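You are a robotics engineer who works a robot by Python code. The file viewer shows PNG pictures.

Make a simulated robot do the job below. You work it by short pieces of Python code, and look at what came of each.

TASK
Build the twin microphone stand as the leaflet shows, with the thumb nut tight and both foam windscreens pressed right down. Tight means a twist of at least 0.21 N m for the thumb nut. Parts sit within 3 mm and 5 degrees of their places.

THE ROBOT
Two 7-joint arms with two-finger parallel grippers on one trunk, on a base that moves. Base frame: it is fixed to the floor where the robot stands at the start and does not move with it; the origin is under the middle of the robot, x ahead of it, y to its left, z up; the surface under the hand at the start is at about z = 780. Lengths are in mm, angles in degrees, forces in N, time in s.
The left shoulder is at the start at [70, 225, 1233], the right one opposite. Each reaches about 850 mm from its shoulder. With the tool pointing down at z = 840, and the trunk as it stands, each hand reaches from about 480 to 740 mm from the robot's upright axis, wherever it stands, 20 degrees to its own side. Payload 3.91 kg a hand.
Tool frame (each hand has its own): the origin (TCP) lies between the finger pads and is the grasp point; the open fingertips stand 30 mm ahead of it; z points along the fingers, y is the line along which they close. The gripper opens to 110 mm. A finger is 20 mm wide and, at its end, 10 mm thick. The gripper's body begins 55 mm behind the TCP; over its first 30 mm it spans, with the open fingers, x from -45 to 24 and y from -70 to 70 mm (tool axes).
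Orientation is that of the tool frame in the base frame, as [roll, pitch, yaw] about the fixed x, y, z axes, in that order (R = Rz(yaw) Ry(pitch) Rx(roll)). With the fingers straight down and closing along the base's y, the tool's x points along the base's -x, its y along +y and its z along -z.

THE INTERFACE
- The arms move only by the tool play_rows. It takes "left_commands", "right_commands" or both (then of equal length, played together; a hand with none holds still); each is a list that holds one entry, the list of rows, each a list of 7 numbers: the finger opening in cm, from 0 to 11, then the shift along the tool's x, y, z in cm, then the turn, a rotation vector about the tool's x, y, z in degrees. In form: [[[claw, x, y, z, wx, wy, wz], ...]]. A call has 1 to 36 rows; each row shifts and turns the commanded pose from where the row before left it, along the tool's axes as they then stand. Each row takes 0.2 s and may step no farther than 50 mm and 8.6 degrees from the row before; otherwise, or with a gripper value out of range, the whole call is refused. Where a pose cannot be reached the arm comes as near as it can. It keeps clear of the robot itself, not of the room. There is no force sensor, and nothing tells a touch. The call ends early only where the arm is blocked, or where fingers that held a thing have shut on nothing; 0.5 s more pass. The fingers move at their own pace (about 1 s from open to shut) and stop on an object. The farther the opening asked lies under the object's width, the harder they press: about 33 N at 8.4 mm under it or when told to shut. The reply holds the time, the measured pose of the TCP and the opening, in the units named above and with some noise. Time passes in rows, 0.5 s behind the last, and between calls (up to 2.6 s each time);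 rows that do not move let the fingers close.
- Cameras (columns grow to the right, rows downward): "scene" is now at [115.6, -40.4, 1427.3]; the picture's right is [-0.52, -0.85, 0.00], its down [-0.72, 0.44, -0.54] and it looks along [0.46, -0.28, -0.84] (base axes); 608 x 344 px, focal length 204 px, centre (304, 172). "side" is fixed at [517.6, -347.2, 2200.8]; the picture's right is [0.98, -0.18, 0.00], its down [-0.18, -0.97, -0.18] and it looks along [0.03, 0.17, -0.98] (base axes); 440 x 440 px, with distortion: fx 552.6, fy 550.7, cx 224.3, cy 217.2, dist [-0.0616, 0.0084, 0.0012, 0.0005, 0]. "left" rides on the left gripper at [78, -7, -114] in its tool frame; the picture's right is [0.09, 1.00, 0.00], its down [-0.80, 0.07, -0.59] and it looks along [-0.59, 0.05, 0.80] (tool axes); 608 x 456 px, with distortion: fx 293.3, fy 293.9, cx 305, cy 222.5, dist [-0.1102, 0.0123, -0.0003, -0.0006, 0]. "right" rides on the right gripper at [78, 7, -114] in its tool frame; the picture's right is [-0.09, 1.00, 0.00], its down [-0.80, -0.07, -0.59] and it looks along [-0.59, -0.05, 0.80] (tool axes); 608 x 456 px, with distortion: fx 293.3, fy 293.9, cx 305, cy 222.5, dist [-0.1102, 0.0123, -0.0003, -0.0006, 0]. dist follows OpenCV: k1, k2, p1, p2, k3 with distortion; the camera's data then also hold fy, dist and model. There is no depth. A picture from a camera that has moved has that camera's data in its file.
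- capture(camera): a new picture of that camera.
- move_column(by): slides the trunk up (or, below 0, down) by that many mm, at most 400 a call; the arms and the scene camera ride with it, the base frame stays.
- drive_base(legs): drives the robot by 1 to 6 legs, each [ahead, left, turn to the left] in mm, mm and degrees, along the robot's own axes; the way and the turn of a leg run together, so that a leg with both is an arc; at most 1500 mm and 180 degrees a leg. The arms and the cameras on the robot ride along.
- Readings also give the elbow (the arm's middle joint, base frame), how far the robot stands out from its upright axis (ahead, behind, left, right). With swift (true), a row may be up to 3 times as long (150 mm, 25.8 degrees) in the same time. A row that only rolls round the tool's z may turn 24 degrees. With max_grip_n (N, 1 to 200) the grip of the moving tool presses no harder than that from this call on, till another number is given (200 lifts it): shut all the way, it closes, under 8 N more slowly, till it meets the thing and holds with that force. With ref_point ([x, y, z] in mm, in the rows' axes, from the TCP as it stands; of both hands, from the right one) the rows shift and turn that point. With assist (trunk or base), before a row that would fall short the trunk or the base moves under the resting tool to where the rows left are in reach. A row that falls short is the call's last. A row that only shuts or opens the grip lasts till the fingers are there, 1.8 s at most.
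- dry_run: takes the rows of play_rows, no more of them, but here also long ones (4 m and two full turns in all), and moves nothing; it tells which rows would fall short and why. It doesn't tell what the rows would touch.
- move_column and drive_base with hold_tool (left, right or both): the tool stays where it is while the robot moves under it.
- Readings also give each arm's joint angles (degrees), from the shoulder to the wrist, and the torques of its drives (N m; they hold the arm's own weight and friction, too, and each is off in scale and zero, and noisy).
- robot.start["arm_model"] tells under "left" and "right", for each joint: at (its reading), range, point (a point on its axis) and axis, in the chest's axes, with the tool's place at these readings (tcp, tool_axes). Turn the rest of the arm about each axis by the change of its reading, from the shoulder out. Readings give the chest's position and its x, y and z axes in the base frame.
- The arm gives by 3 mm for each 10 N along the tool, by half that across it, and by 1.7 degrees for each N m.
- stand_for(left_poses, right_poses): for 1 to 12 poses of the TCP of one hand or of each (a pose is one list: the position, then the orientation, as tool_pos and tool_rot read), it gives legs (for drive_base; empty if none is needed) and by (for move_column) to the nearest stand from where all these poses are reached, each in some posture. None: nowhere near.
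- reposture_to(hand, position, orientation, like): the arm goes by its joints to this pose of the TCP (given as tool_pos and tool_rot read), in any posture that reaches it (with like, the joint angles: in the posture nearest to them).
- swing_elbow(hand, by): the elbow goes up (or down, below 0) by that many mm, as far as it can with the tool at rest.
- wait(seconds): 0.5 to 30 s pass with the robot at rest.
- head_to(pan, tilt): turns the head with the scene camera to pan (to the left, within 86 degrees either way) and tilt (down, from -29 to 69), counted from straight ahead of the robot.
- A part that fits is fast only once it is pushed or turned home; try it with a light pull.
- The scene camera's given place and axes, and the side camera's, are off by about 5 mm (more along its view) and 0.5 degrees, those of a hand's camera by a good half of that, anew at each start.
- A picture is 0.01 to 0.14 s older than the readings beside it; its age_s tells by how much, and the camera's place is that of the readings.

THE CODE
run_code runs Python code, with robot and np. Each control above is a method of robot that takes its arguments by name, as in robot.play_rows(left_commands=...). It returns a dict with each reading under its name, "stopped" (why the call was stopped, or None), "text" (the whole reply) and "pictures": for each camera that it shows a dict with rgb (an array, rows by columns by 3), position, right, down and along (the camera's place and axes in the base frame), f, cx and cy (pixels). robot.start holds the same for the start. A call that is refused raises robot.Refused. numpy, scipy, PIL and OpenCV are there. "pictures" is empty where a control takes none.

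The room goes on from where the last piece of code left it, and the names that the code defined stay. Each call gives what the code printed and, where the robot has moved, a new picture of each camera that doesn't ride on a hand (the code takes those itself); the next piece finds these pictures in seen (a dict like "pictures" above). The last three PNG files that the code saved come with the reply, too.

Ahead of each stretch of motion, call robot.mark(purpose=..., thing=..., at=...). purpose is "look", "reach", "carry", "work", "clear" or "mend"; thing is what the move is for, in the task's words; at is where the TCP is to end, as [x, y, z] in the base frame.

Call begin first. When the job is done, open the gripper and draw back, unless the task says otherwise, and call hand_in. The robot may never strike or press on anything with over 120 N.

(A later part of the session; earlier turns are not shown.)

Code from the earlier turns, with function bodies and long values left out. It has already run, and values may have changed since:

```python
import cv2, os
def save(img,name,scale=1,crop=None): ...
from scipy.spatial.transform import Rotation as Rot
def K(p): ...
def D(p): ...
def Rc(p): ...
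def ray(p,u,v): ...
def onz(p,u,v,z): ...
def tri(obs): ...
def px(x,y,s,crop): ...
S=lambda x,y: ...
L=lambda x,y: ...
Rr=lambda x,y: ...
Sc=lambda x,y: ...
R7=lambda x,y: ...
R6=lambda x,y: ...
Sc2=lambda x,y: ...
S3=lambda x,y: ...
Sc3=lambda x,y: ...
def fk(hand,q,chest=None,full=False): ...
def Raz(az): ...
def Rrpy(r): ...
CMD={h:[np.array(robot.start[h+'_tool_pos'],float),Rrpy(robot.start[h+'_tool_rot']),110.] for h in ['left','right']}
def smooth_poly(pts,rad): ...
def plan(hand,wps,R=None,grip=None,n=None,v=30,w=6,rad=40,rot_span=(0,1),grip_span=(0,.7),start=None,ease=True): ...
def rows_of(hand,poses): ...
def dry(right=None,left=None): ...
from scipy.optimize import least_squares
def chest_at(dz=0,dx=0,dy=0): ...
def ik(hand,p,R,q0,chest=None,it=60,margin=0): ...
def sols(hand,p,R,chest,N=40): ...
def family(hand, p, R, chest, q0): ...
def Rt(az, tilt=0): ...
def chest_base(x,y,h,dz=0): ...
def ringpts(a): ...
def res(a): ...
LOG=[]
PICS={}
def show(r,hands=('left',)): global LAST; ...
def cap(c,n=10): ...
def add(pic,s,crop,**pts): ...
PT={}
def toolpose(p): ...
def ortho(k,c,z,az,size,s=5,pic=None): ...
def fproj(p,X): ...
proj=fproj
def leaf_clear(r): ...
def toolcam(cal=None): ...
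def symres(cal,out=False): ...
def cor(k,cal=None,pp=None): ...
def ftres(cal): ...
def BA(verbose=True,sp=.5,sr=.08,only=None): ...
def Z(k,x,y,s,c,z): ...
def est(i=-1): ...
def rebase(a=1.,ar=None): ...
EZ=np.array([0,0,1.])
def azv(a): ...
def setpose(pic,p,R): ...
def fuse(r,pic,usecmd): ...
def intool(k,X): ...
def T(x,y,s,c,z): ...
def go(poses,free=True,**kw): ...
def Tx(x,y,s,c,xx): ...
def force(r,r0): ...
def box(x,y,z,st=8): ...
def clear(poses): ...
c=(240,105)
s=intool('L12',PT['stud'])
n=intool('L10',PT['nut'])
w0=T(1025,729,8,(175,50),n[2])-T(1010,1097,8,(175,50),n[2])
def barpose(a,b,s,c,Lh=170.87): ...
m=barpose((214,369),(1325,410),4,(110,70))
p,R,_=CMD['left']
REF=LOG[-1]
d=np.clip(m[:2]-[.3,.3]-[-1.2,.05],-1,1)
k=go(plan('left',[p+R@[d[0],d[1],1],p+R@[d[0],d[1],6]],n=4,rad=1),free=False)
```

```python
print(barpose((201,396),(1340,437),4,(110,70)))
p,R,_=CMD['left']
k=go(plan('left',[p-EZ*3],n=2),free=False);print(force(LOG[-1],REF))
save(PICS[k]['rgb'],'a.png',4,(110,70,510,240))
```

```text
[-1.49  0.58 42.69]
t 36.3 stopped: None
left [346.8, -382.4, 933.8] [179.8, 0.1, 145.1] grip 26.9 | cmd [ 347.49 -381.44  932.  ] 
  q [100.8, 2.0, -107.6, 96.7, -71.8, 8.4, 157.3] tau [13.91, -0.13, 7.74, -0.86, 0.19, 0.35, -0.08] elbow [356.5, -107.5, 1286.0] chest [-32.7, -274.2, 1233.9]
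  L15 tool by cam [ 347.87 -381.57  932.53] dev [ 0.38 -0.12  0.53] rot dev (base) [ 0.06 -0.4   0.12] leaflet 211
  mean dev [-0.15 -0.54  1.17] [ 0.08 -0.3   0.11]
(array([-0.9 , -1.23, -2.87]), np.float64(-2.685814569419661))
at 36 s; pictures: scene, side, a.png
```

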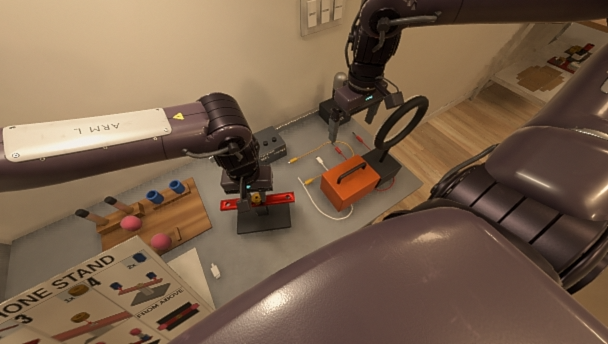

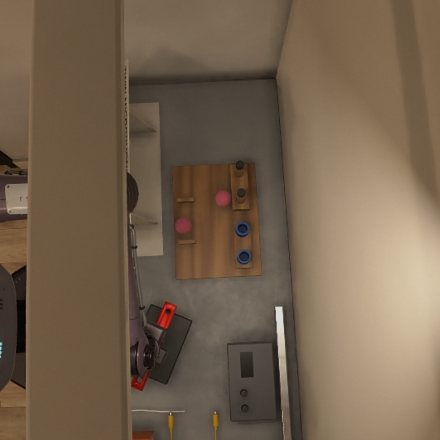

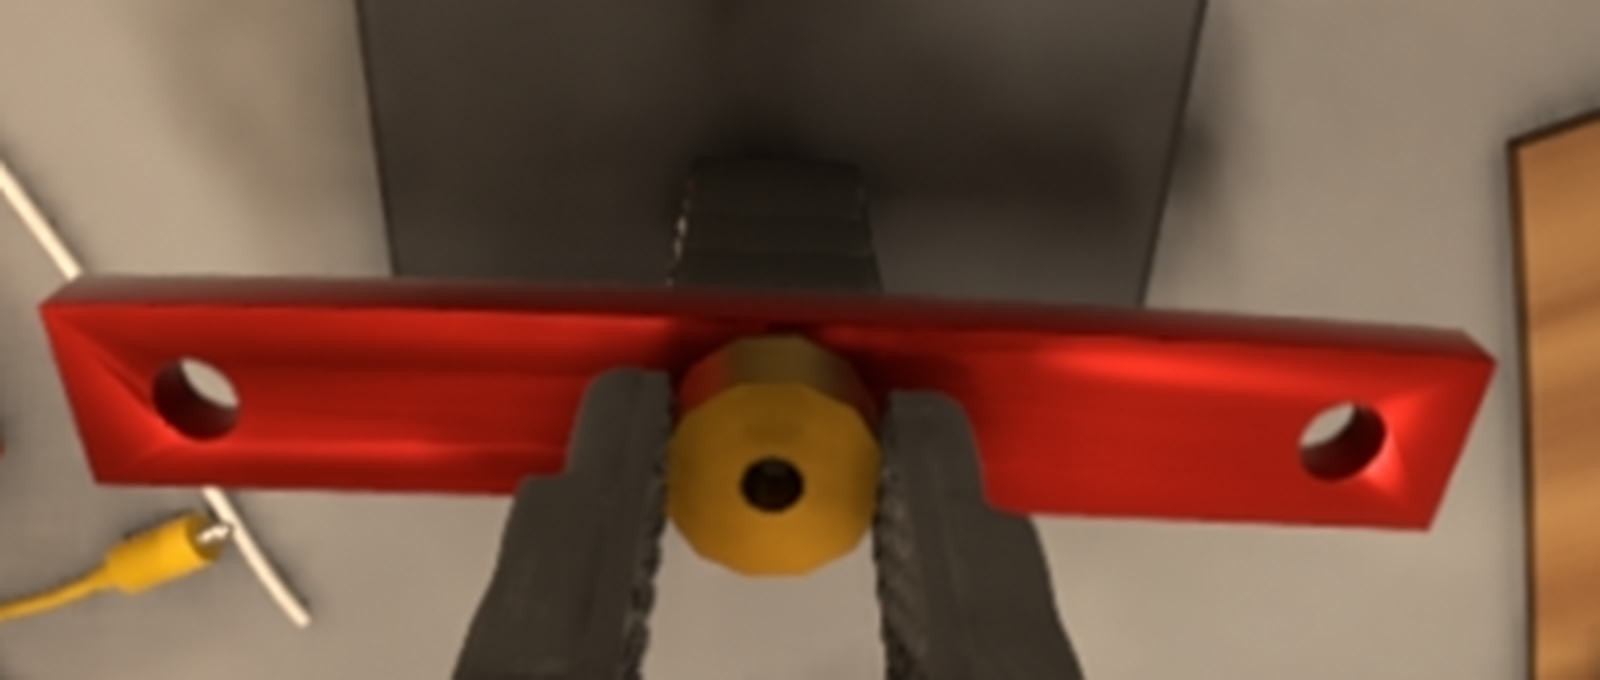

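```python
from scipy.ndimage import map_coordinates
def plate_fit(p,x0=(348.8,-382.8,57.5),z=794.5,Lx=83.5,Ly=56.7,draw=None):
    g=p['f32'];gray=g.mean(2);x=np.array(x0,float)
    S_=[((t*Lx,s*Ly),(0,s)) for s in(1,-1) for t in np.linspace(-.92,.92,30)]+[((s*Lx,t*Ly),(s,0)) for s in(1,-1) for t in np.linspace(-.88,.88,20)]
    Pm=np.array([a for a,b in S_]);Nm=np.array([b for a,b in S_],float)
    for rng in (14,8,6):
        a=np.radians(x[2]);R2=np.array([[np.cos(a),-np.sin(a)],[np.sin(a),np.cos(a)]]);Pw=Pm@R2.T+x[:2];Nw=Nm@R2.T
        t=np.linspace(-rng,rng,57);A=[];b=[];used=[]
        for P_,N_ in zip(Pw,Nw):
            uv=proj(p,np.c_[P_+t[:,None]*N_,np.full(len(t),z)])
            if uv.min()<1 or uv[:,0].max()>g.shape[1]-2 or uv[:,1].max()>g.shape[0]-2: continue
            col=np.stack([map_coordinates(g[...,i],[uv[:,1],uv[:,0]],order=1) for i in range(3)],1);v=col.mean(1)
            vi,vo=v[:6].mean(),v[-6:].mean()
            if vo<75 or vi>.68*vo or (col[:,0]/(col[:,1]+1)).max()>1.45: continue
            dv=np.gradient(v);i=dv.argmax();w=np.clip(dv-.5*dv[i],0,None)*(abs(t-t[i])<4);e=(w*t).sum()/w.sum()
            r=P_-x[:2];A.append([N_[0],N_[1],np.radians(r[0]*N_[1]-r[1]*N_[0])]);b.append(e);used.append(P_+e*N_)
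        A=np.array(A);b=np.array(b)
        if len(b)<8:return x*np.nan,0
        s=least_squares(lambda d:np.r_[A@d-b,d*.02],np.zeros(3),loss='cauchy',f_scale=1.5);x+=s.x
    return x,len(b)
NQ=[0]
def watch(x0=(348.8,-382.8,57.5)):
    out=[]
    for c,n in [('right','R'),('side','S'),('scene','C')]:
        k=n+'w';PICS[k]=cap(c,2);x,m=plate_fit(cor(k),x0);out.append(np.r_[x,m])
    return np.array(out)
W0=watch();print(W0)
for k in ['R1','R8','S1','C1','C8','L1','L12','L15']:print(k,plate_fit(cor(k)))
print(barpose((196,399),(1342,442),4,(110,70)))
def turn(deg,n,feed=0,ecc=(-1.2,0.2),grip=None):
    p,R,g=CMD['left'];e=np.array([ecc[0],ecc[1],0]);c=p+R@e;out=[]
    for i in range(1,n+1):
        Ri=R@Rot.from_rotvec([0,0,np.radians(deg*i/n)]).as_matrix();out.append([c-Ri@e-EZ*feed*i/n,Ri,g if grip is None else grip])
    return out
for kw in [dict(left_commands=rows_of('left',turn(180,10,1))),dict(left_commands=[[[0,0,0,0,0,0,18]]*10],ref_point=[-1.2,.2,0])]:
    try: print(robot.dry_run(**kw)['text'])
    except Exception as e: print('refused',e)
```

```text
[[ 350.78 -381.76   57.91   57.  ]
 [ 347.77 -382.99   56.29   13.  ]
 [ 345.13 -382.31   57.91   43.  ]]
R1 (array([ 349.49, -382.42,   57.82]), 75)
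R8 (array([ 348.88, -383.5 ,   57.93]), 58)
S1 (array([ 348.95, -381.93,   57.52]), 22)
C1 (array([ 348.24, -383.99,   58.18]), 71)
C8 (array([ 345.45, -382.24,   58.03]), 51)
L1 (array([ 349.37, -383.04,   57.81]), 51)
L12 (array([ 347.41, -383.  ,   57.67]), 41)
L15 (array([ 347.05, -382.65,   57.87]), 40)
[-1.49  0.41 41.35]
every row is in reach
every row is in reach
at 36 s; pictures: scene, side
```

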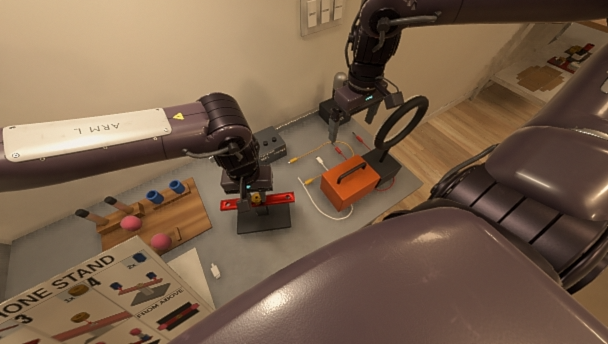

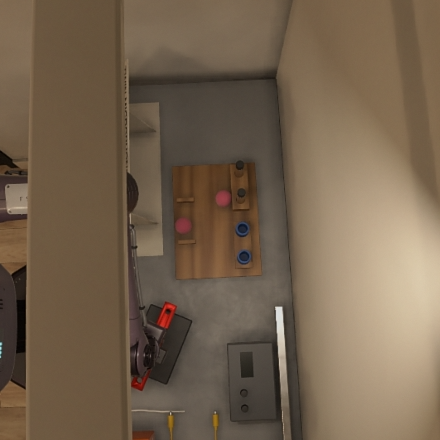

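```python
robot.mark(purpose='work',thing='thumb nut',at=[349,-383,926])
k=go(turn(25,3,.5),free=False);w=watch();print(force(LOG[-1],REF),w)
assert abs(w[0,2]-57.9)<1.5
k=go(turn(155,19,1.0),free=False);w=watch();print(force(LOG[-1],REF),w)
save(PICS[k]['rgb'],'a.png',4,(110,70,510,240))
```

```text
t 37.2 stopped: None
left [347.2, -381.9, 933.7] [179.8, 0.2, 120.4] grip 26.9 | cmd [ 347.82 -381.03  931.5 ] 
  q [103.8, 1.5, -110.5, 97.7, -68.2, 10.6, 133.9] tau [13.35, 1.19, 6.53, -0.53, 0.07, 0.33, -0.07] elbow [351.1, -108.3, 1299.6] chest [-31.9, -274.8, 1232.8]
  L16 tool by cam [ 348.83 -382.5   933.23] dev [ 1.02 -1.47  1.73] rot dev (base) [-0.17 -0.43  0.23] leaflet 218
  mean dev [ 0.2  -1.17  1.96] [-0.12 -0.35  0.32]
(array([ 0.04,  1.13, -4.55]), np.float64(-5.15115395424647)) [[ 349.28 -383.26   57.89   58.  ]
 [ 348.98 -385.4    58.07   12.  ]
 [ 345.55 -382.24   58.18   45.  ]]
t 41.3 stopped: None
left [349.6, -383.6, 931.5] [179.9, -0.1, -34.8] grip 26.9 | cmd [ 349.69 -382.49  930.5 ] 
  q [120.2, -7.3, -127.5, 100.4, -44.4, 22.5, -10.2] tau [11.72, 2.07, 3.78, -2.54, 0.25, -0.22, -0.07] elbow [316.6, -148.3, 1370.7] chest [-33.1, -273.9, 1233.9]
  L17 tool by cam [ 350.53 -384.81  931.67] dev [ 0.84 -2.31  1.17] rot dev (base) [-0.01  0.15  0.25] leaflet 219
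  mean dev [ 0.38 -1.71  1.08] [-0.08  0.06  0.23]
(array([  8.1 ,  -1.06, -15.03]), np.float64(-8.235774345894097)) [[ 349.16 -383.18   57.89   55.  ]
 [ 347.31 -382.76   56.15   16.  ]
 [ 345.34 -382.26   58.07   47.  ]]
at 41 s; pictures: scene, side, a.png
```

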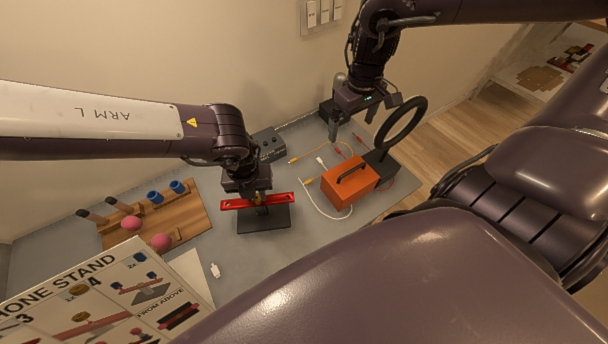

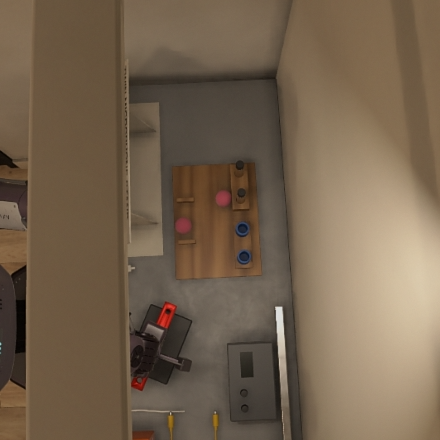

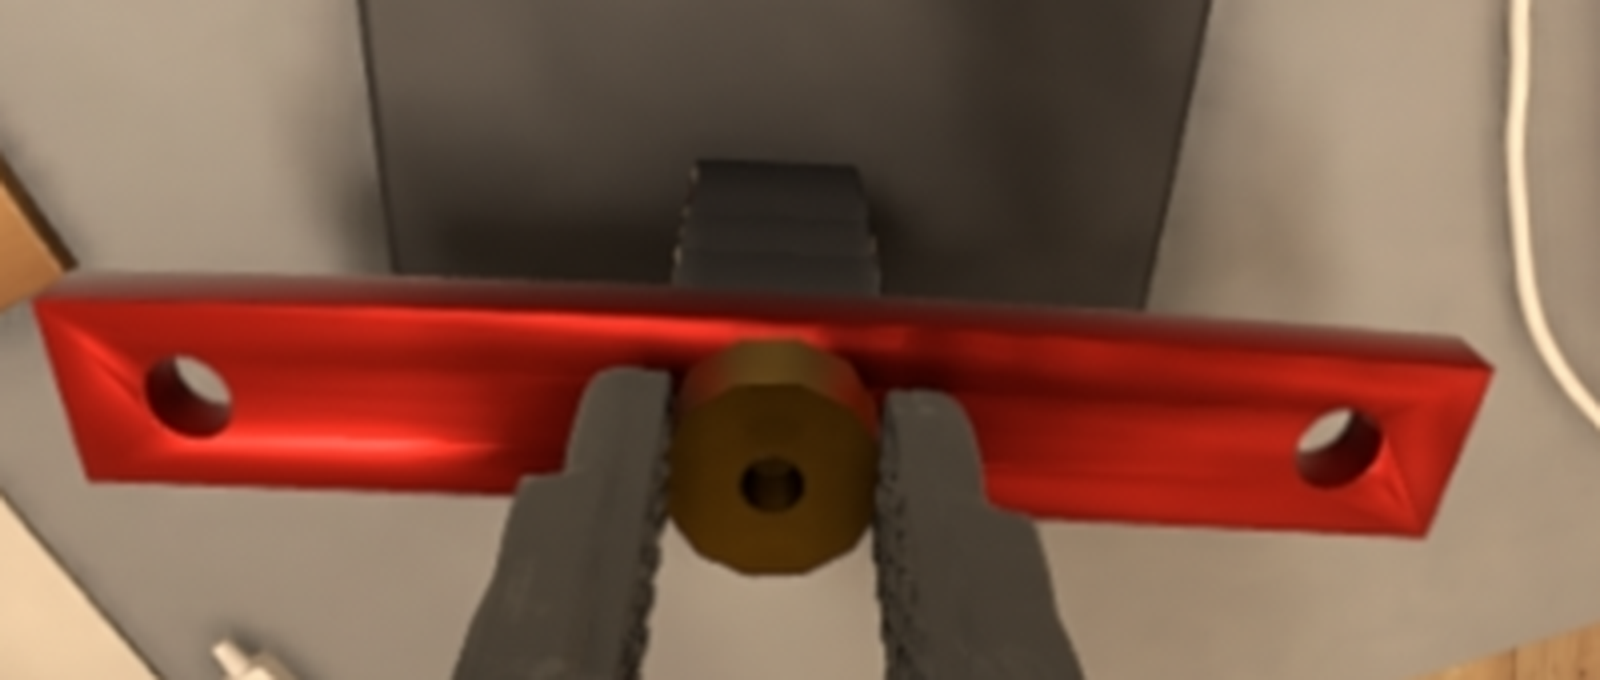

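```python
print(barpose((189,396),(1339,448),4,(110,70)))
def bar_fit(k,x0,Lx=105.0,Ly=15.0):
    # bar's top face in the tool frame: x0=(x,y,z,angle); uses far edge and ends where they are silhouette
    g=PICS[k]['f32'];tc=toolcam();red=g[...,0]-g[...,1];x=np.array(x0,float);gr=g[...,1]
    S_=[((t*Lx,s*Ly),(0,s)) for s in(1,-1) for t in np.linspace(-.95,.95,60)]+[((s*Lx,t*Ly),(s,0)) for s in(1,-1) for t in np.linspace(-.8,.8,20)]
    Pm=np.array([a for a,b in S_]);Nm=np.array([b for a,b in S_],float)
    for rng in (5,2.5,2):
        a=np.radians(x[3]);R2=np.array([[np.cos(a),-np.sin(a)],[np.sin(a),np.cos(a)]]);Pw=Pm@R2.T+x[:2];Nw=Nm@R2.T
        t=np.linspace(-rng,rng,41);A=[];b=[]
        for P_,N_ in zip(Pw,Nw):
            sl=(P_-tc['position'][:2])/(x[2]-tc['position'][2])
            if sl@N_<0.01: continue
            uv=proj(tc,np.c_[P_+t[:,None]*N_,np.full(len(t),x[2])])
            if uv.min()<1 or uv[:,0].max()>606 or uv[:,1].max()>255: continue
            v=map_coordinates(gr,[uv[:,1],uv[:,0]],order=1);r_=map_coordinates(red,[uv[:,1],uv[:,0]],order=1)
            if r_[:4].mean()<60 or r_[-4:].mean()>50 or v[-4:].mean()-v[:4].mean()<50: continue
            dv=np.gradient(v);i=dv.argmax();w=np.clip(dv-.3*dv[i],0,None);e=(w*t).sum()/w.sum()
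            r=P_-x[:2];A.append([N_[0],N_[1],-sl@N_,np.radians(r[0]*N_[1]-r[1]*N_[0])]);b.append(e)
        A=np.array(A);b=np.array(b)
        s=least_squares(lambda d:np.r_[A@d-b,d*.02],np.zeros(4),loss='cauchy',f_scale=.5);x+=s.x
    return x,len(b)
for k,x0 in [('L12',(15,0,55,87.5)),('L13',(0,0,49,87.5)),('L14',(-1,0,43,87.5)),('L15',(-1,0,41,87.5)),('L17',(-1,0,41,87.5))]: print(k,bar_fit(k,x0))
save(np.hstack([PICS[k]['rgb'][140:225,260:350] for k in ['L13','L15','L17']]),'a.png',6)
```

```text
[-1.42 -0.16 40.62]
L12 (array([15.56,  0.32, 54.81, 87.3 ]), 92)
L13 (array([ 0.14, -0.27, 48.28, 87.18]), 80)
L14 (array([-1.16,  0.14, 42.01, 87.16]), 76)
L15 (array([-1.09, -0.1 , 40.65, 87.23]), 76)
L17 (array([-1.14, -0.59, 39.96, 87.77]), 77)
at 41 s; pictures: a.png
```

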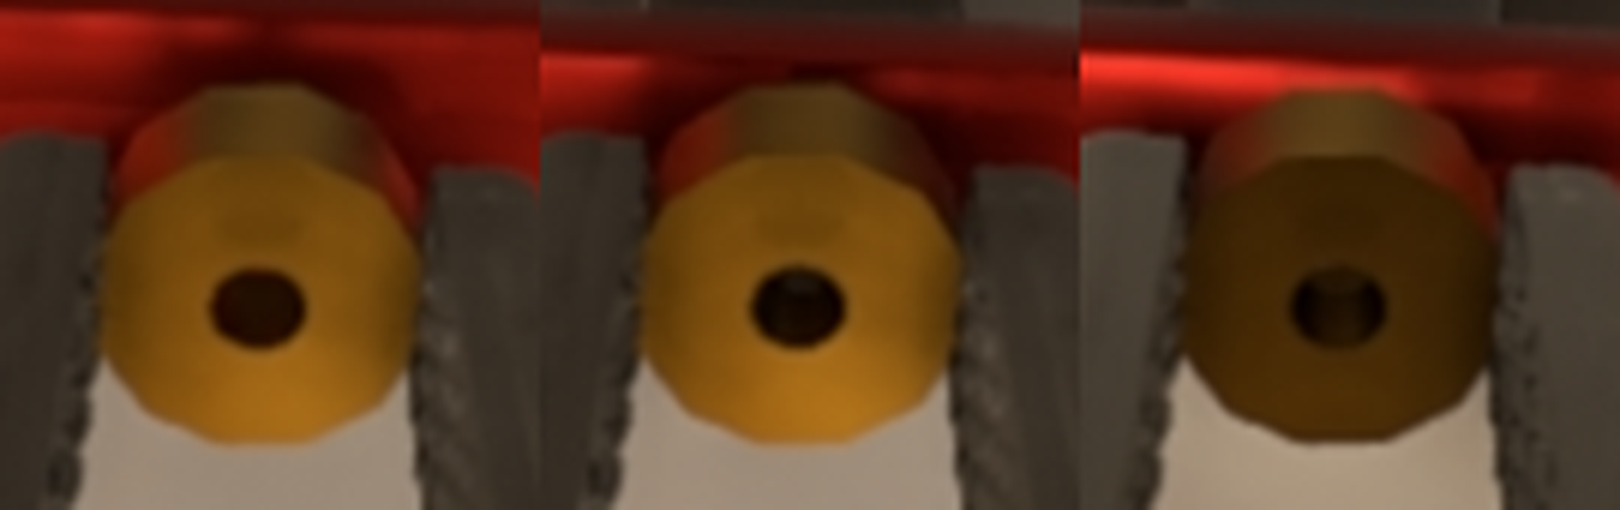

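```python
k=go(turn(150,18,.6),free=False);w=watch();print(w)
print(bar_fit(k,(-1,0,39.5,87.5-150)))
save(PICS[k]['rgb'],'a.png',4,(110,0,510,260))
```

```text
t 45.2 stopped: None
left [347.0, -383.9, 931.2] [179.8, 0.0, 175.3] grip 26.9 | cmd [ 347.38 -382.06  929.9 ] 
  q [124.9, -10.9, -132.0, 101.7, -36.5, 24.9, -155.5] tau [11.99, 2.99, 4.7, -3.46, 0.75, -0.24, -0.11] elbow [297.9, -160.6, 1388.4] chest [-32.9, -273.6, 1233.7]
  L18 tool by cam [ 346.27 -382.28  930.82] dev [-1.1  -0.22  0.92] rot dev (base) [ 0.16 -0.09  0.37] leaflet 218
  mean dev [-0.74 -1.03  1.11] [ 0.18 -0.05  0.33]
[[ 349.35 -383.12   57.93   54.  ]
 [ 348.13 -382.78   56.62   16.  ]
 [ 345.26 -382.37   57.79   41.  ]]
(array([ -1.24,   0.07,  39.48, -62.2 ]), 48)
at 45 s; pictures: scene, side, a.png
```

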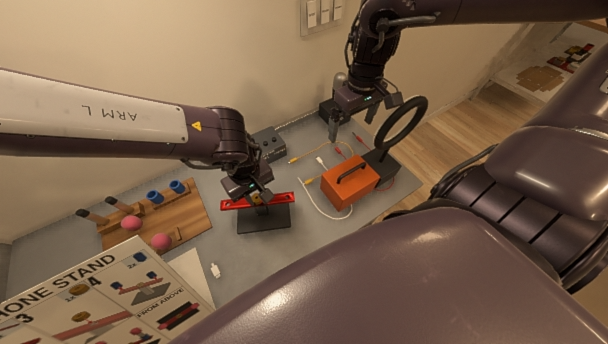

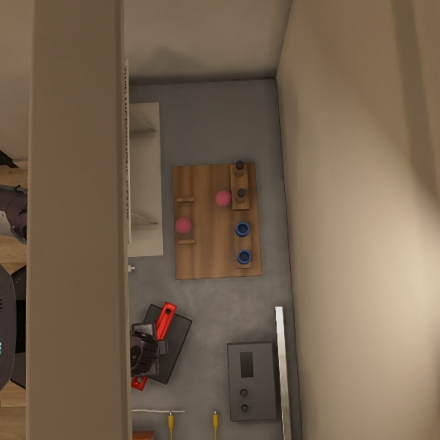

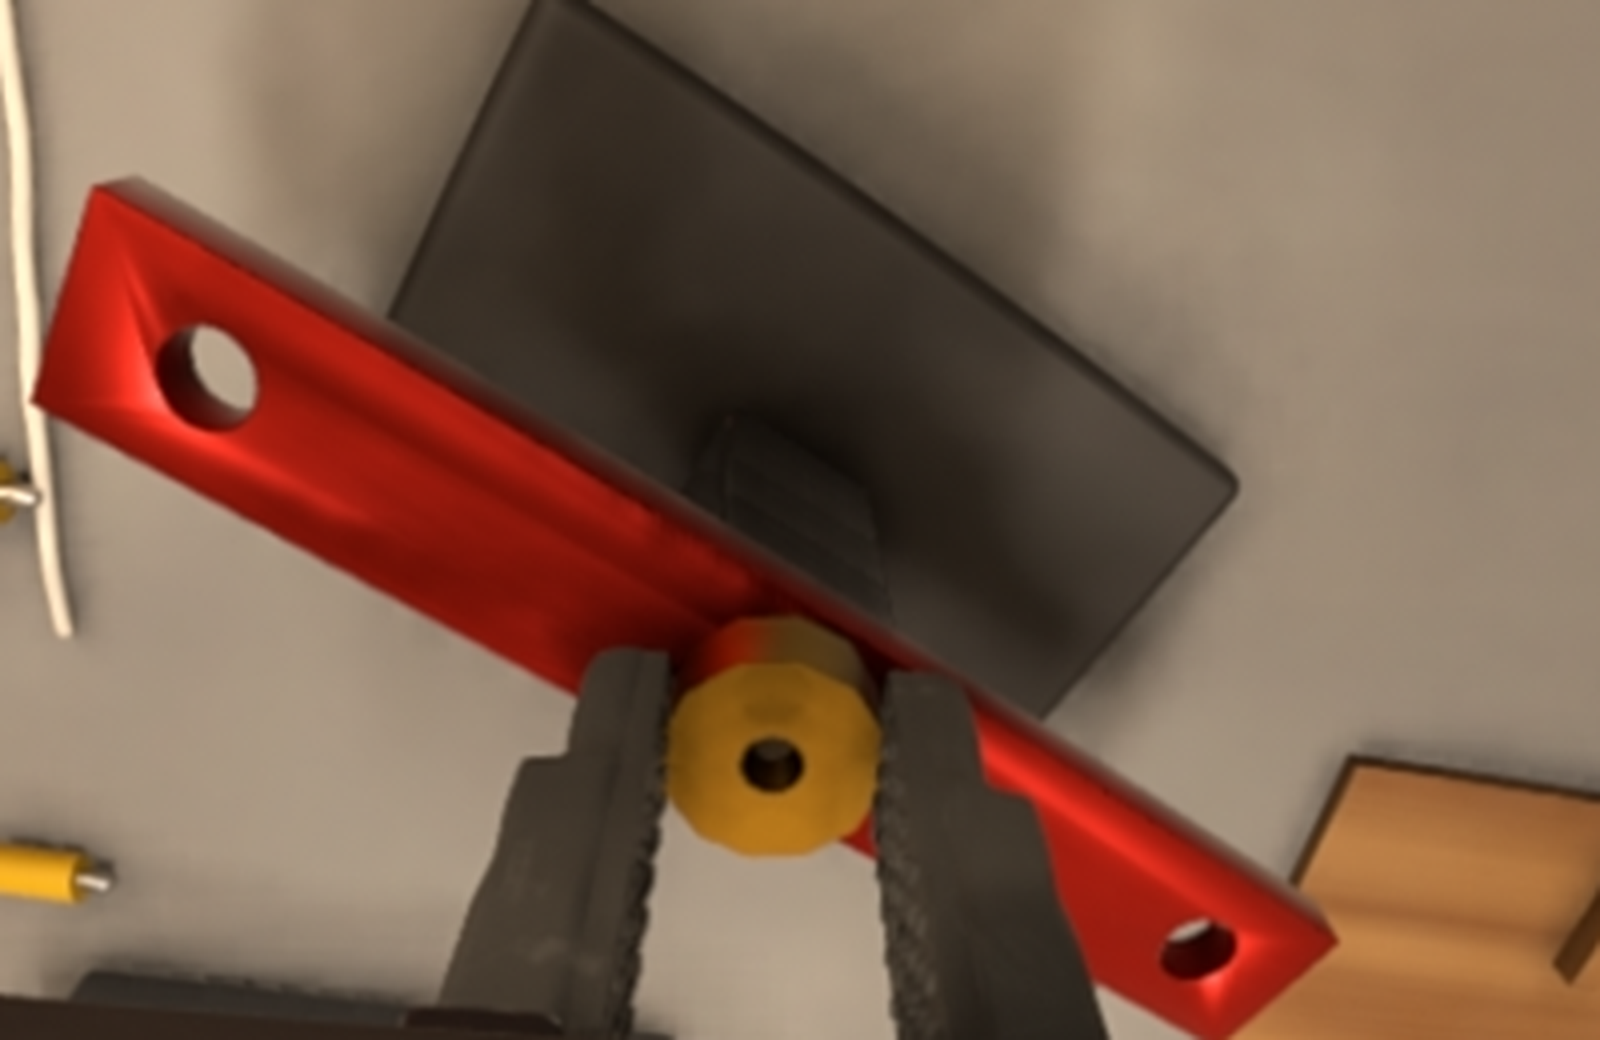

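```python
f=T(568,840,9,(240,105),20.6);print('hole far top',f,'bottom',Tx(570,727,9,(240,105),f[0]))
TURNED=[330]
def windback(deg,first=None):
    p,R,g=CMD['left'];p2=p if first is None else p+first
    ps=[[p,R,42]]+([[p2,R,42]] if first is not None else []);n=int(np.ceil(deg/23.9))
    for i in range(1,n+1): ps.append([p2,R@Rot.from_rotvec([0,0,-np.radians(deg*i/n)]).as_matrix(),42])
    return ps
p,R,g=CMD['left']
k=go(windback(330,R@[-1.2,.2,0]+EZ*1.6+[0,-.4,0]));print(bar_fit(k,(0,0,39.5,87.5)))
save(PICS[k]['rgb'],'a.png',9,(240,135,370,245))
```

```text
hole far top [-5.28  0.39 20.6 ] bottom [-5.28  0.4  34.13]
t 49.3 stopped: None
left [348.9, -383.9, 929.8] [179.8, 0.1, 145.1] grip 42.1 | cmd [ 348.59 -382.37  931.5 ] 
  q [99.7, 2.1, -107.0, 96.0, -72.5, 7.6, 156.6] tau [15.1, 0.98, 8.55, -0.55, -0.09, 0.13, 0.01] elbow [357.1, -108.1, 1277.6] chest [-30.6, -275.9, 1232.5]
  L19 tool by cam [ 349.01 -383.25  929.47] dev [ 0.42 -0.88 -2.03] rot dev (base) [ 0.07 -0.27  0.1 ] leaflet 206
  mean dev [ 0.37 -1.21 -1.87] [ 0.09 -0.23  0.1 ]
(array([ 1.08, -0.15, 37.91, 87.26]), 75)
at 49 s; pictures: scene, side, a.png
```

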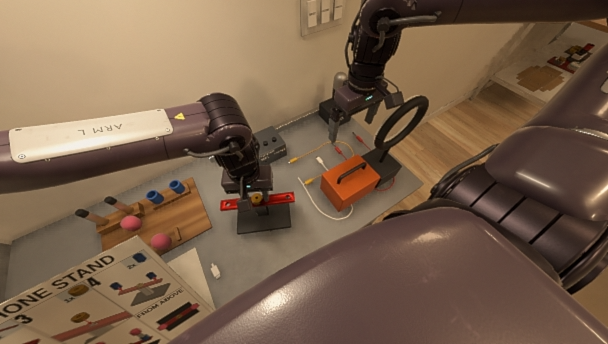

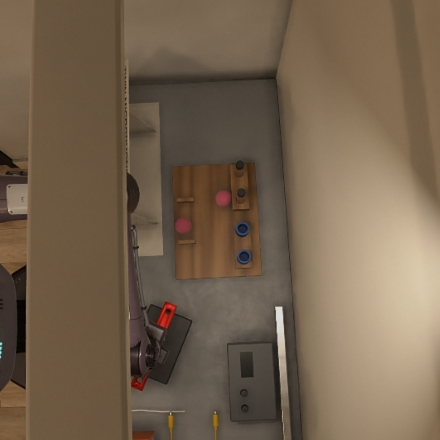

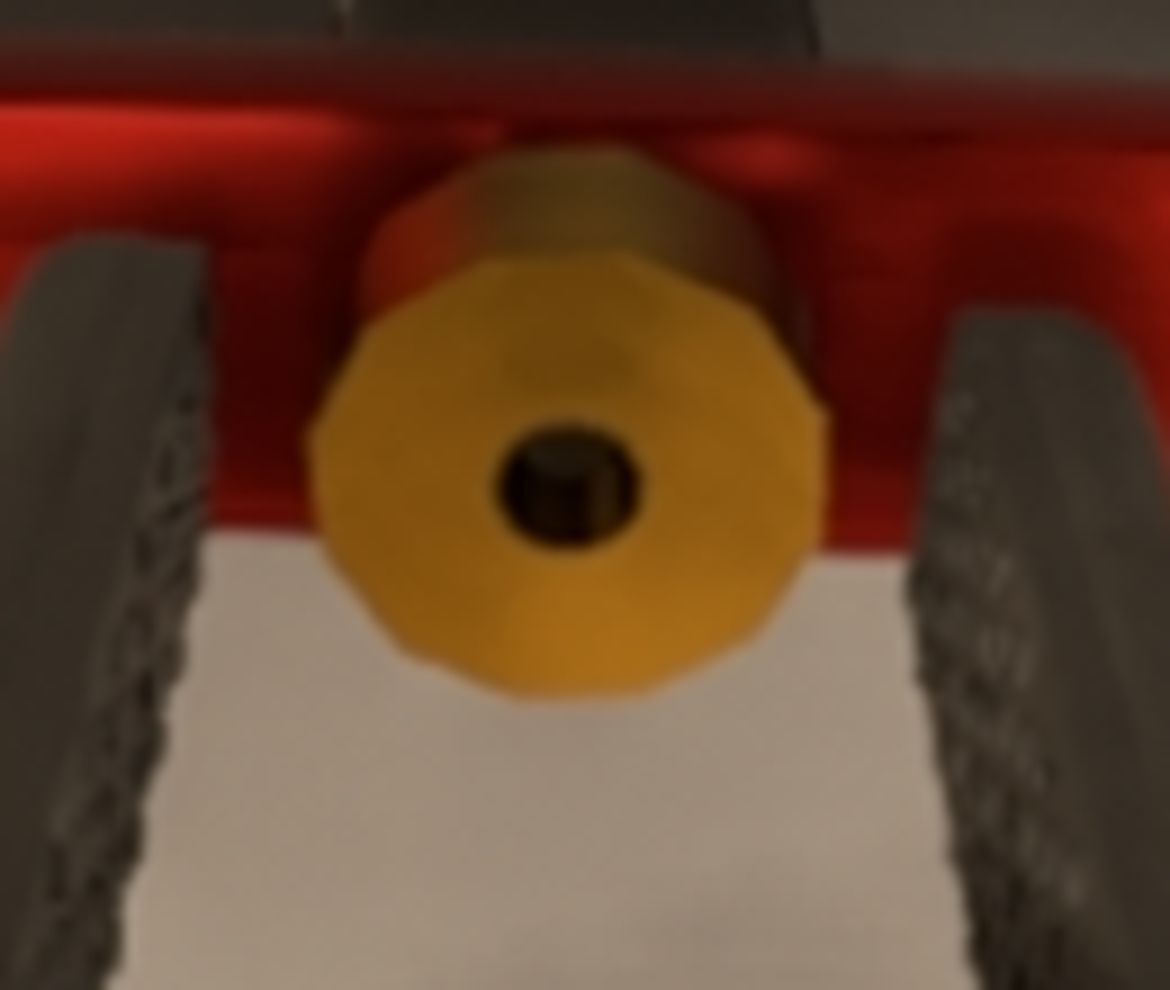

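```python
print(T(569,487,9,(240,135),19.0))
def stroke(deg,pre=None,press=1.3):
    p,R,g=CMD['left'];ps=[]
    if pre is not None: p=p+pre;ps.append([p,R,g])
    ps.append([p,R,0]);p=p-EZ*press;ps.append([p,R,0]);n=int(np.ceil(deg/23.9))
    for i in range(1,n+1): ps.append([p,R@Rot.from_rotvec([0,0,np.radians(deg*i/n)]).as_matrix(),0])
    return ps
p,R,g=CMD['left']
k=go(stroke(330,R@[.7,0,-.5]),free=False,max_grip_n=15);TURNED.append(330);print(watch());print(bar_fit(k,(0,0,37.5,-62.5)))
save(PICS[k]['rgb'],'a.png',9,(240,135,370,245))
```

```text
[ 1.21 -0.08 19.  ]
t 54.2 stopped: None
left [350.3, -383.8, 929.1] [179.8, 0.4, 174.9] grip 27.7 | cmd [ 348.02 -381.97  930.7 ] 
  q [125.2, -11.1, -132.5, 101.9, -35.9, 24.4, -155.7] tau [12.32, 3.18, 5.56, -1.78, 0.34, 1.12, -0.09] elbow [296.1, -165.3, 1391.7] chest [-31.2, -274.8, 1232.8]
  L20 tool by cam [ 351.03 -381.89  928.08] dev [ 3.01  0.08 -2.62] rot dev (base) [ 0.06 -0.57 -0.16] leaflet 218
  mean dev [ 2.65 -0.88 -2.11] [ 0.11 -0.49 -0.13]
[[ 350.63 -381.45   58.05   53.  ]
 [ 347.81 -383.12   56.48   15.  ]
 [ 346.99 -382.2    59.59   40.  ]]
(array([  1.74,  -0.58,  37.61, -62.95]), 51)
at 54 s; pictures: scene, side, a.png
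```

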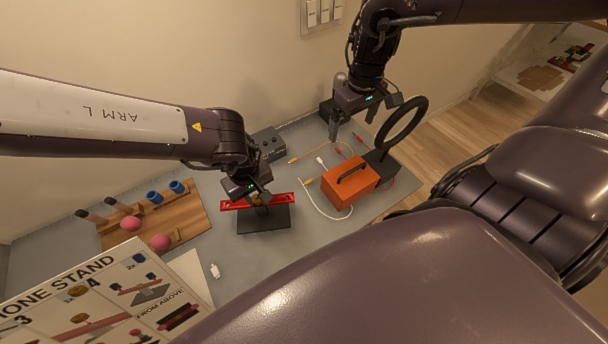

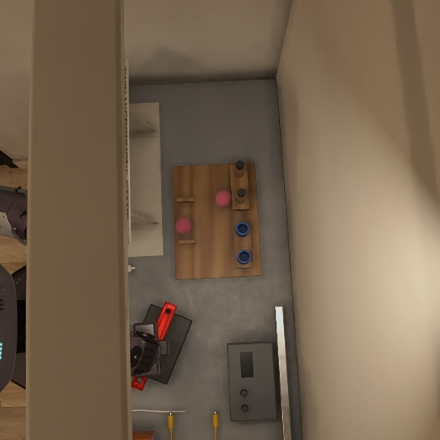

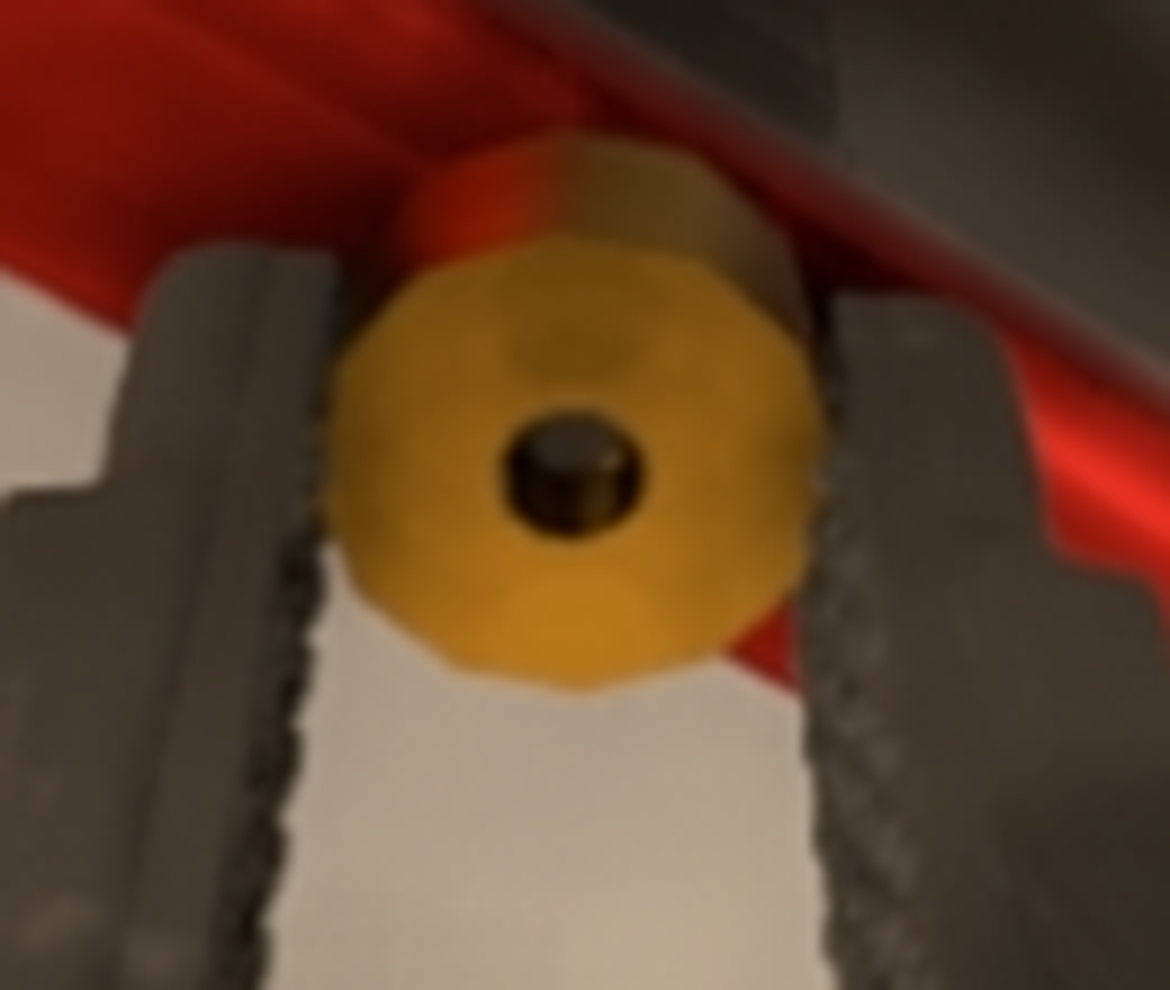

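```python
def nut_hole(k):
    g=PICS[k]['f32'][...,0];u0,v0=303.,189.
    sub=cv2.GaussianBlur(g,(0,0),3)[172:206,290:318];v0,u0=np.array(np.unravel_index(sub.argmin(),sub.shape))+[172.,290.]
    for it in range(3):
        pts=[]
        for a in np.linspace(0,2*np.pi,48,endpoint=False):
            t=np.linspace(4,12,41);v=map_coordinates(g,[v0+t*np.sin(a),u0+t*np.cos(a)],order=1);dv=np.gradient(v);w=np.clip(dv-.4*dv.max(),0,None);e=(w*t).sum()/w.sum();pts.append([u0+e*np.cos(a),v0+e*np.sin(a)])
        (u0,v0),ax,_=cv2.fitEllipse(np.array(pts,np.float32))
    return u0,v0
def nut_state(k,ang):
    b,n=bar_fit(k,(0,0,37,ang));b,n=bar_fit(k,b);u,v=nut_hole(k);o,d=ray(toolcam(),u,v);X=o+d*(b[0]-o[0])/d[0]
    # phase of the 12-gon from the outline of the top
    g=PICS[k]['f32'];yel=(g[...,1]-g[...,2])/(g.sum(2)+20);A=np.radians(np.r_[np.arange(125,236,2.)]);rr=[]
    for a in A:
        t=np.linspace(12.5,17,46);uv=proj(toolcam(),X+np.outer(t,[np.cos(a),np.sin(a),0]));vv=map_coordinates(g[...,2],[uv[:,1],uv[:,0]],order=1);dv=np.abs(np.gradient(vv));w=np.clip(dv-.4*dv.max(),0,None);rr.append((w*t).sum()/w.sum())
    M=np.c_[np.ones_like(A),np.cos(A),np.sin(A),np.cos(12*A),np.sin(12*A)];c=least_squares(lambda c:M@c-rr,[14.8,0,0,0,0],loss='cauchy',f_scale=.2).x
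    ph=(np.degrees(np.arctan2(c[4],c[3]))/12)%30-15
    print(k,'bar',b,n,'nut',X,'top over bar %.2f'%(b[2]-X[2]),'flat angle %.1f amp %.2f'%(ph,np.hypot(c[3],c[4])));return b,X,ph
for k,a in [('L15',87.5),('L17',87.5),('L18',-62.5),('L19',87.5),('L20',-62.5)]: nut_state(k,a)
```

```text
L15 bar [-1.09 -0.1  40.65 87.23] 76 nut [-1.09 -0.01 20.77] top over bar 19.88 flat angle -7.0 amp 0.21
L17 bar [-1.14 -0.59 39.96 87.77] 77 nut [-1.14  0.01 20.82] top over bar 19.14 flat angle -7.1 amp 0.21
L18 bar [ -0.71   1.25  37.6  -62.22] 48 nut [-0.71 -0.02 20.13] top over bar 17.47 flat angle -6.7 amp 0.22
L19 bar [ 1.08 -0.15 37.91 87.26] 75 nut [ 1.08 -0.08 19.22] top over bar 18.69 flat angle -7.6 amp 0.18
L20 bar [  1.83  -0.37  37.27 -62.94] 50 nut [ 1.83  0.07 19.38] top over bar 17.89 flat angle 7.4 amp 0.18
at 54 s; pictures: none, as the robot has not moved
```

```python
k=go(windback(323));b,X,ph=nut_state(k,80.5);print(plate_fit(cor(k)))
save(PICS[k]['rgb'],'a.png',9,(240,135,370,245))
```

```text
t 58.1 stopped: None
left [347.3, -383.0, 930.0] [179.9, -0.3, 138.5] grip 42.3 | cmd [ 348.02 -381.97  930.7 ] 
  q [99.8, 2.1, -107.3, 96.1, -72.3, 7.8, 150.0] tau [14.49, -0.02, 8.58, -0.97, 0.05, 0.02, -0.05] elbow [359.0, -105.0, 1278.7] chest [-32.6, -274.6, 1233.1]
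  L21 tool by cam [ 348.12 -382.3   929.99] dev [ 0.1  -0.33 -0.71] rot dev (base) [ 0.15 -0.01  0.42] leaflet 206
  mean dev [-0.31 -0.68 -0.71] [0.21 0.07 0.46]
L21 bar [ 0.14 -0.16 37.58 80.18] 77 nut [ 0.14 -0.05 20.27] top over bar 17.31 flat angle -0.4 amp 0.17
(array([ 346.08, -382.72,   58.18]), 42)
at 58 s; pictures: scene, side, a.png
```

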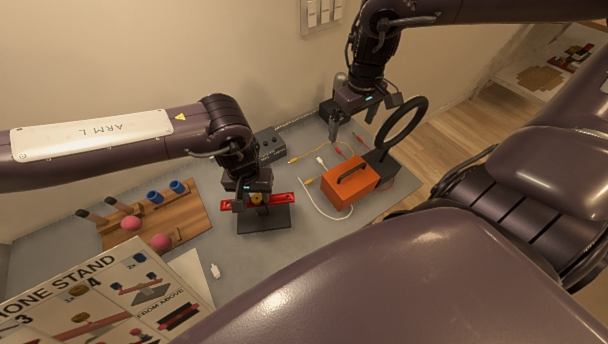

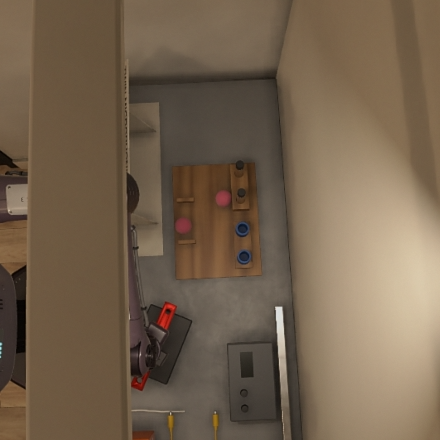

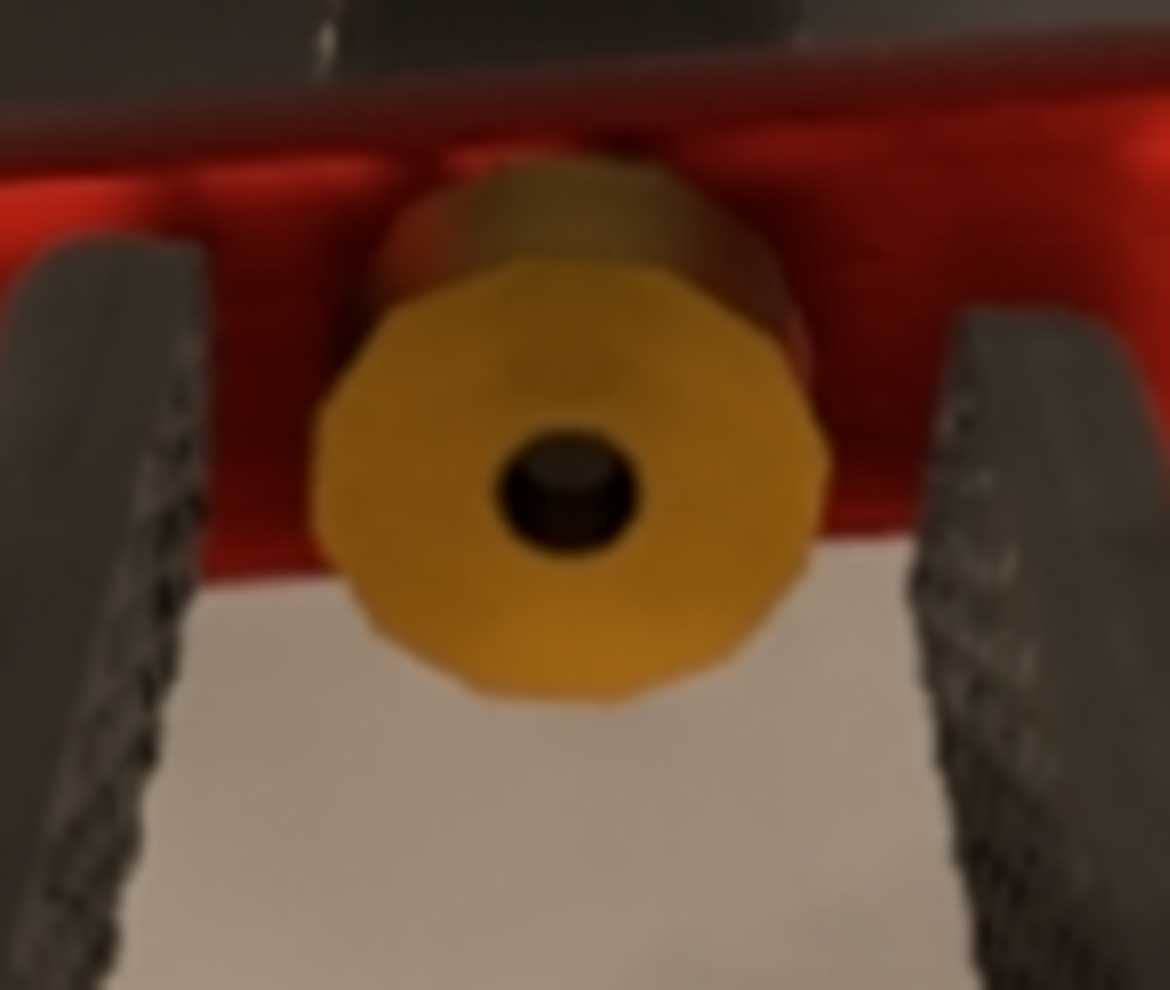

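```python
k=go(stroke(330,press=1.8),free=False,max_grip_n=25);TURNED.append(330);w=watch();print(w);b,X,ph=nut_state(k,-69.5)
assert abs(w[0,2]-58)<2
k=go(windback(330));b,X,ph=nut_state(k,80.5);print(plate_fit(cor(k)))
save(PICS[k]['rgb'],'a.png',9,(240,135,370,245))
```

```text
t 62.6 stopped: None
left [349.1, -383.3, 928.0] [-179.9, -0.1, 167.8] grip 27.0 | cmd [ 348.02 -381.97  928.9 ] 
  q [124.2, -10.3, -131.7, 101.8, -37.0, 24.1, -163.4] tau [12.54, 3.08, 5.08, -1.87, 0.2, 0.55, -0.07] elbow [301.5, -164.0, 1384.6] chest [-32.1, -274.3, 1232.6]
  L22 tool by cam [ 349.08 -383.02  927.12] dev [ 1.07 -1.05 -1.78] rot dev (base) [-0.07 -0.08 -0.12] leaflet 218
  mean dev [ 1.08 -1.19 -1.34] [-0.08  0.02 -0.16]
[[ 350.67 -381.6    58.07   55.  ]
 [ 347.17 -382.15   56.21   15.  ]
 [ 347.3  -382.3    59.54   39.  ]]
L22 bar [ -0.76  -0.35  36.5  -69.69] 55 nut [-0.76  0.   20.  ] top over bar 16.50 flat angle -7.9 amp 0.19
t 66.5 stopped: None
left [347.7, -382.4, 928.0] [179.7, 0.2, 138.0] grip 42.3 | cmd [ 348.02 -381.97  928.9 ] 
  q [100.9, 1.9, -108.7, 96.8, -70.5, 8.3, 150.4] tau [14.22, 0.24, 8.03, -0.91, -0.06, 0.18, -0.1] elbow [358.8, -108.6, 1283.0] chest [-31.3, -274.3, 1233.8]
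  L23 tool by cam [ 348.55 -381.85  926.23] dev [ 0.54  0.12 -2.67] rot dev (base) [-0.13 -0.39  0.15] leaflet 208
  mean dev [ 0.11 -0.16 -1.79] [-0.02 -0.37  0.07]
L23 bar [-0.81  0.16 35.33 80.27] 77 nut [-0.81  0.12 18.87] top over bar 16.46 flat angle -7.3 amp 0.17
(array([ 347.53, -382.57,   57.9 ]), 40)
at 66 s; pictures: scene, side, a.png
```

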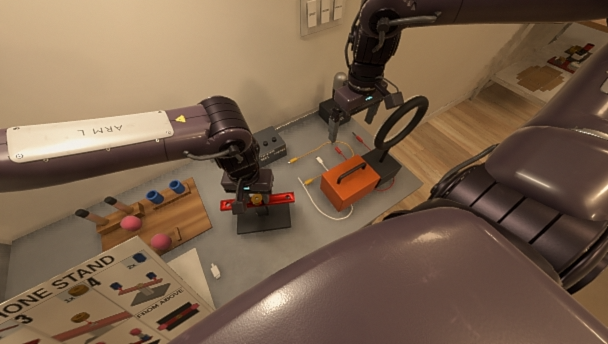

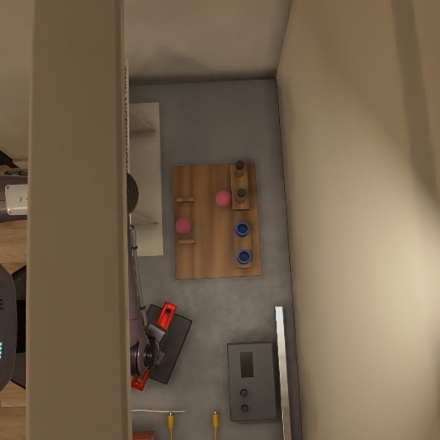

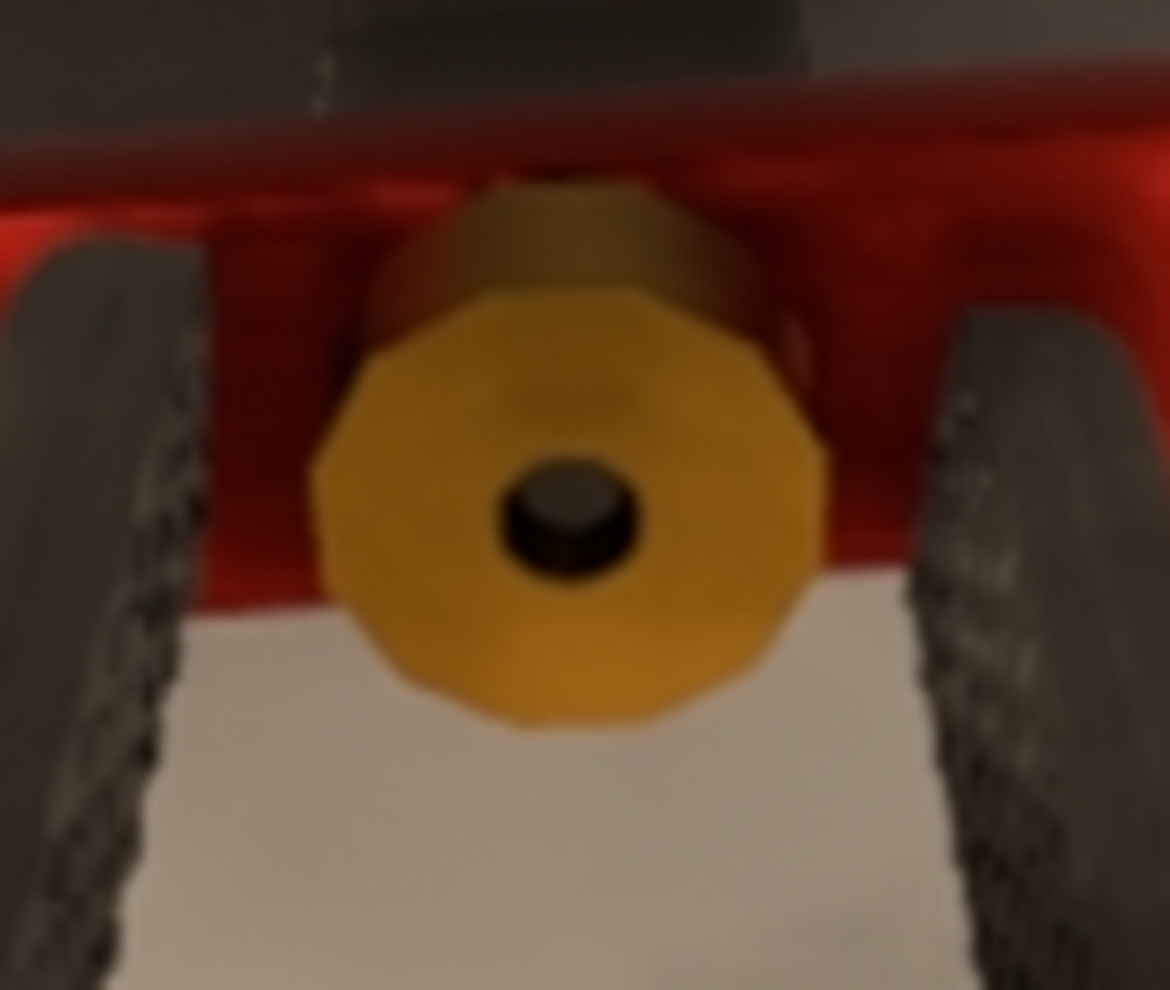

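```python
p,R,g=CMD['left']
k=go(stroke(330,pre=R@[-.4,0,-1.0],press=1.5),free=False);TURNED.append(330);w=watch();print(w);b,X,ph=nut_state(k,-69.5)
assert abs(w[0,2]-58)<2 and LAST['left_joint torques'][6]>-.22
k=go(windback(330));b,X,ph=nut_state(k,80.5);print(plate_fit(cor(k)))
save(PICS[k]['rgb'],'a.png',9,(240,135,370,245))
PICS['R25']=cap('right');save(PICS['R25']['rgb'],'c.png',12,(520,70,608,160))
```

```text
t 71.4 stopped: None
left [348.2, -382.9, 927.2] [-179.9, 0.2, 168.1] grip 29.0 | cmd [ 348.31 -382.23  928.4 ] 
  q [125.2, -11.1, -132.8, 101.9, -35.2, 24.5, -162.3] tau [12.5, 3.16, 5.01, -2.32, 0.26, 0.45, -0.09] elbow [297.8, -162.8, 1389.6] chest [-30.5, -274.4, 1232.6]
  L24 tool by cam [ 347.82 -382.8   927.36] dev [-0.49 -0.57 -1.04] rot dev (base) [-0.21 -0.09  0.01] leaflet 218
  mean dev [-0.3  -0.62 -1.12] [-0.17 -0.13  0.06]
[[ 350.81 -381.64   58.04   53.  ]
 [ 347.55 -382.99   56.55   14.  ]
 [ 347.25 -382.31   59.62   39.  ]]
L24 bar [ -0.41  -0.5   36.52 -69.49] 54 nut [-0.41  0.04 21.11] top over bar 15.41 flat angle -8.4 amp 0.22
t 75.3 stopped: None
left [348.4, -383.1, 927.2] [179.9, -0.1, 138.3] grip 42.1 | cmd [ 348.31 -382.23  928.4 ] 
  q [99.2, 2.1, -107.0, 95.9, -72.6, 7.1, 149.6] tau [14.37, 0.67, 8.21, -0.7, 0.02, 0.21, -0.09] elbow [355.5, -107.0, 1275.0] chest [-30.2, -274.1, 1232.9]
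  L25 tool by cam [ 348.85 -383.76  927.01] dev [ 0.54 -1.53 -1.39] rot dev (base) [ 0.1  -0.27  0.45] leaflet 203
  mean dev [ 0.32 -1.2  -1.3 ] [ 0.12 -0.13  0.38]
L25 bar [ 0.88 -0.1  34.59 80.25] 75 nut [ 0.88  0.05 19.48] top over bar 15.11 flat angle -8.5 amp 0.17
(array([ 346.11, -382.95,   58.05]), 39)
at 75 s; pictures: scene, side, a.png, c.png
```

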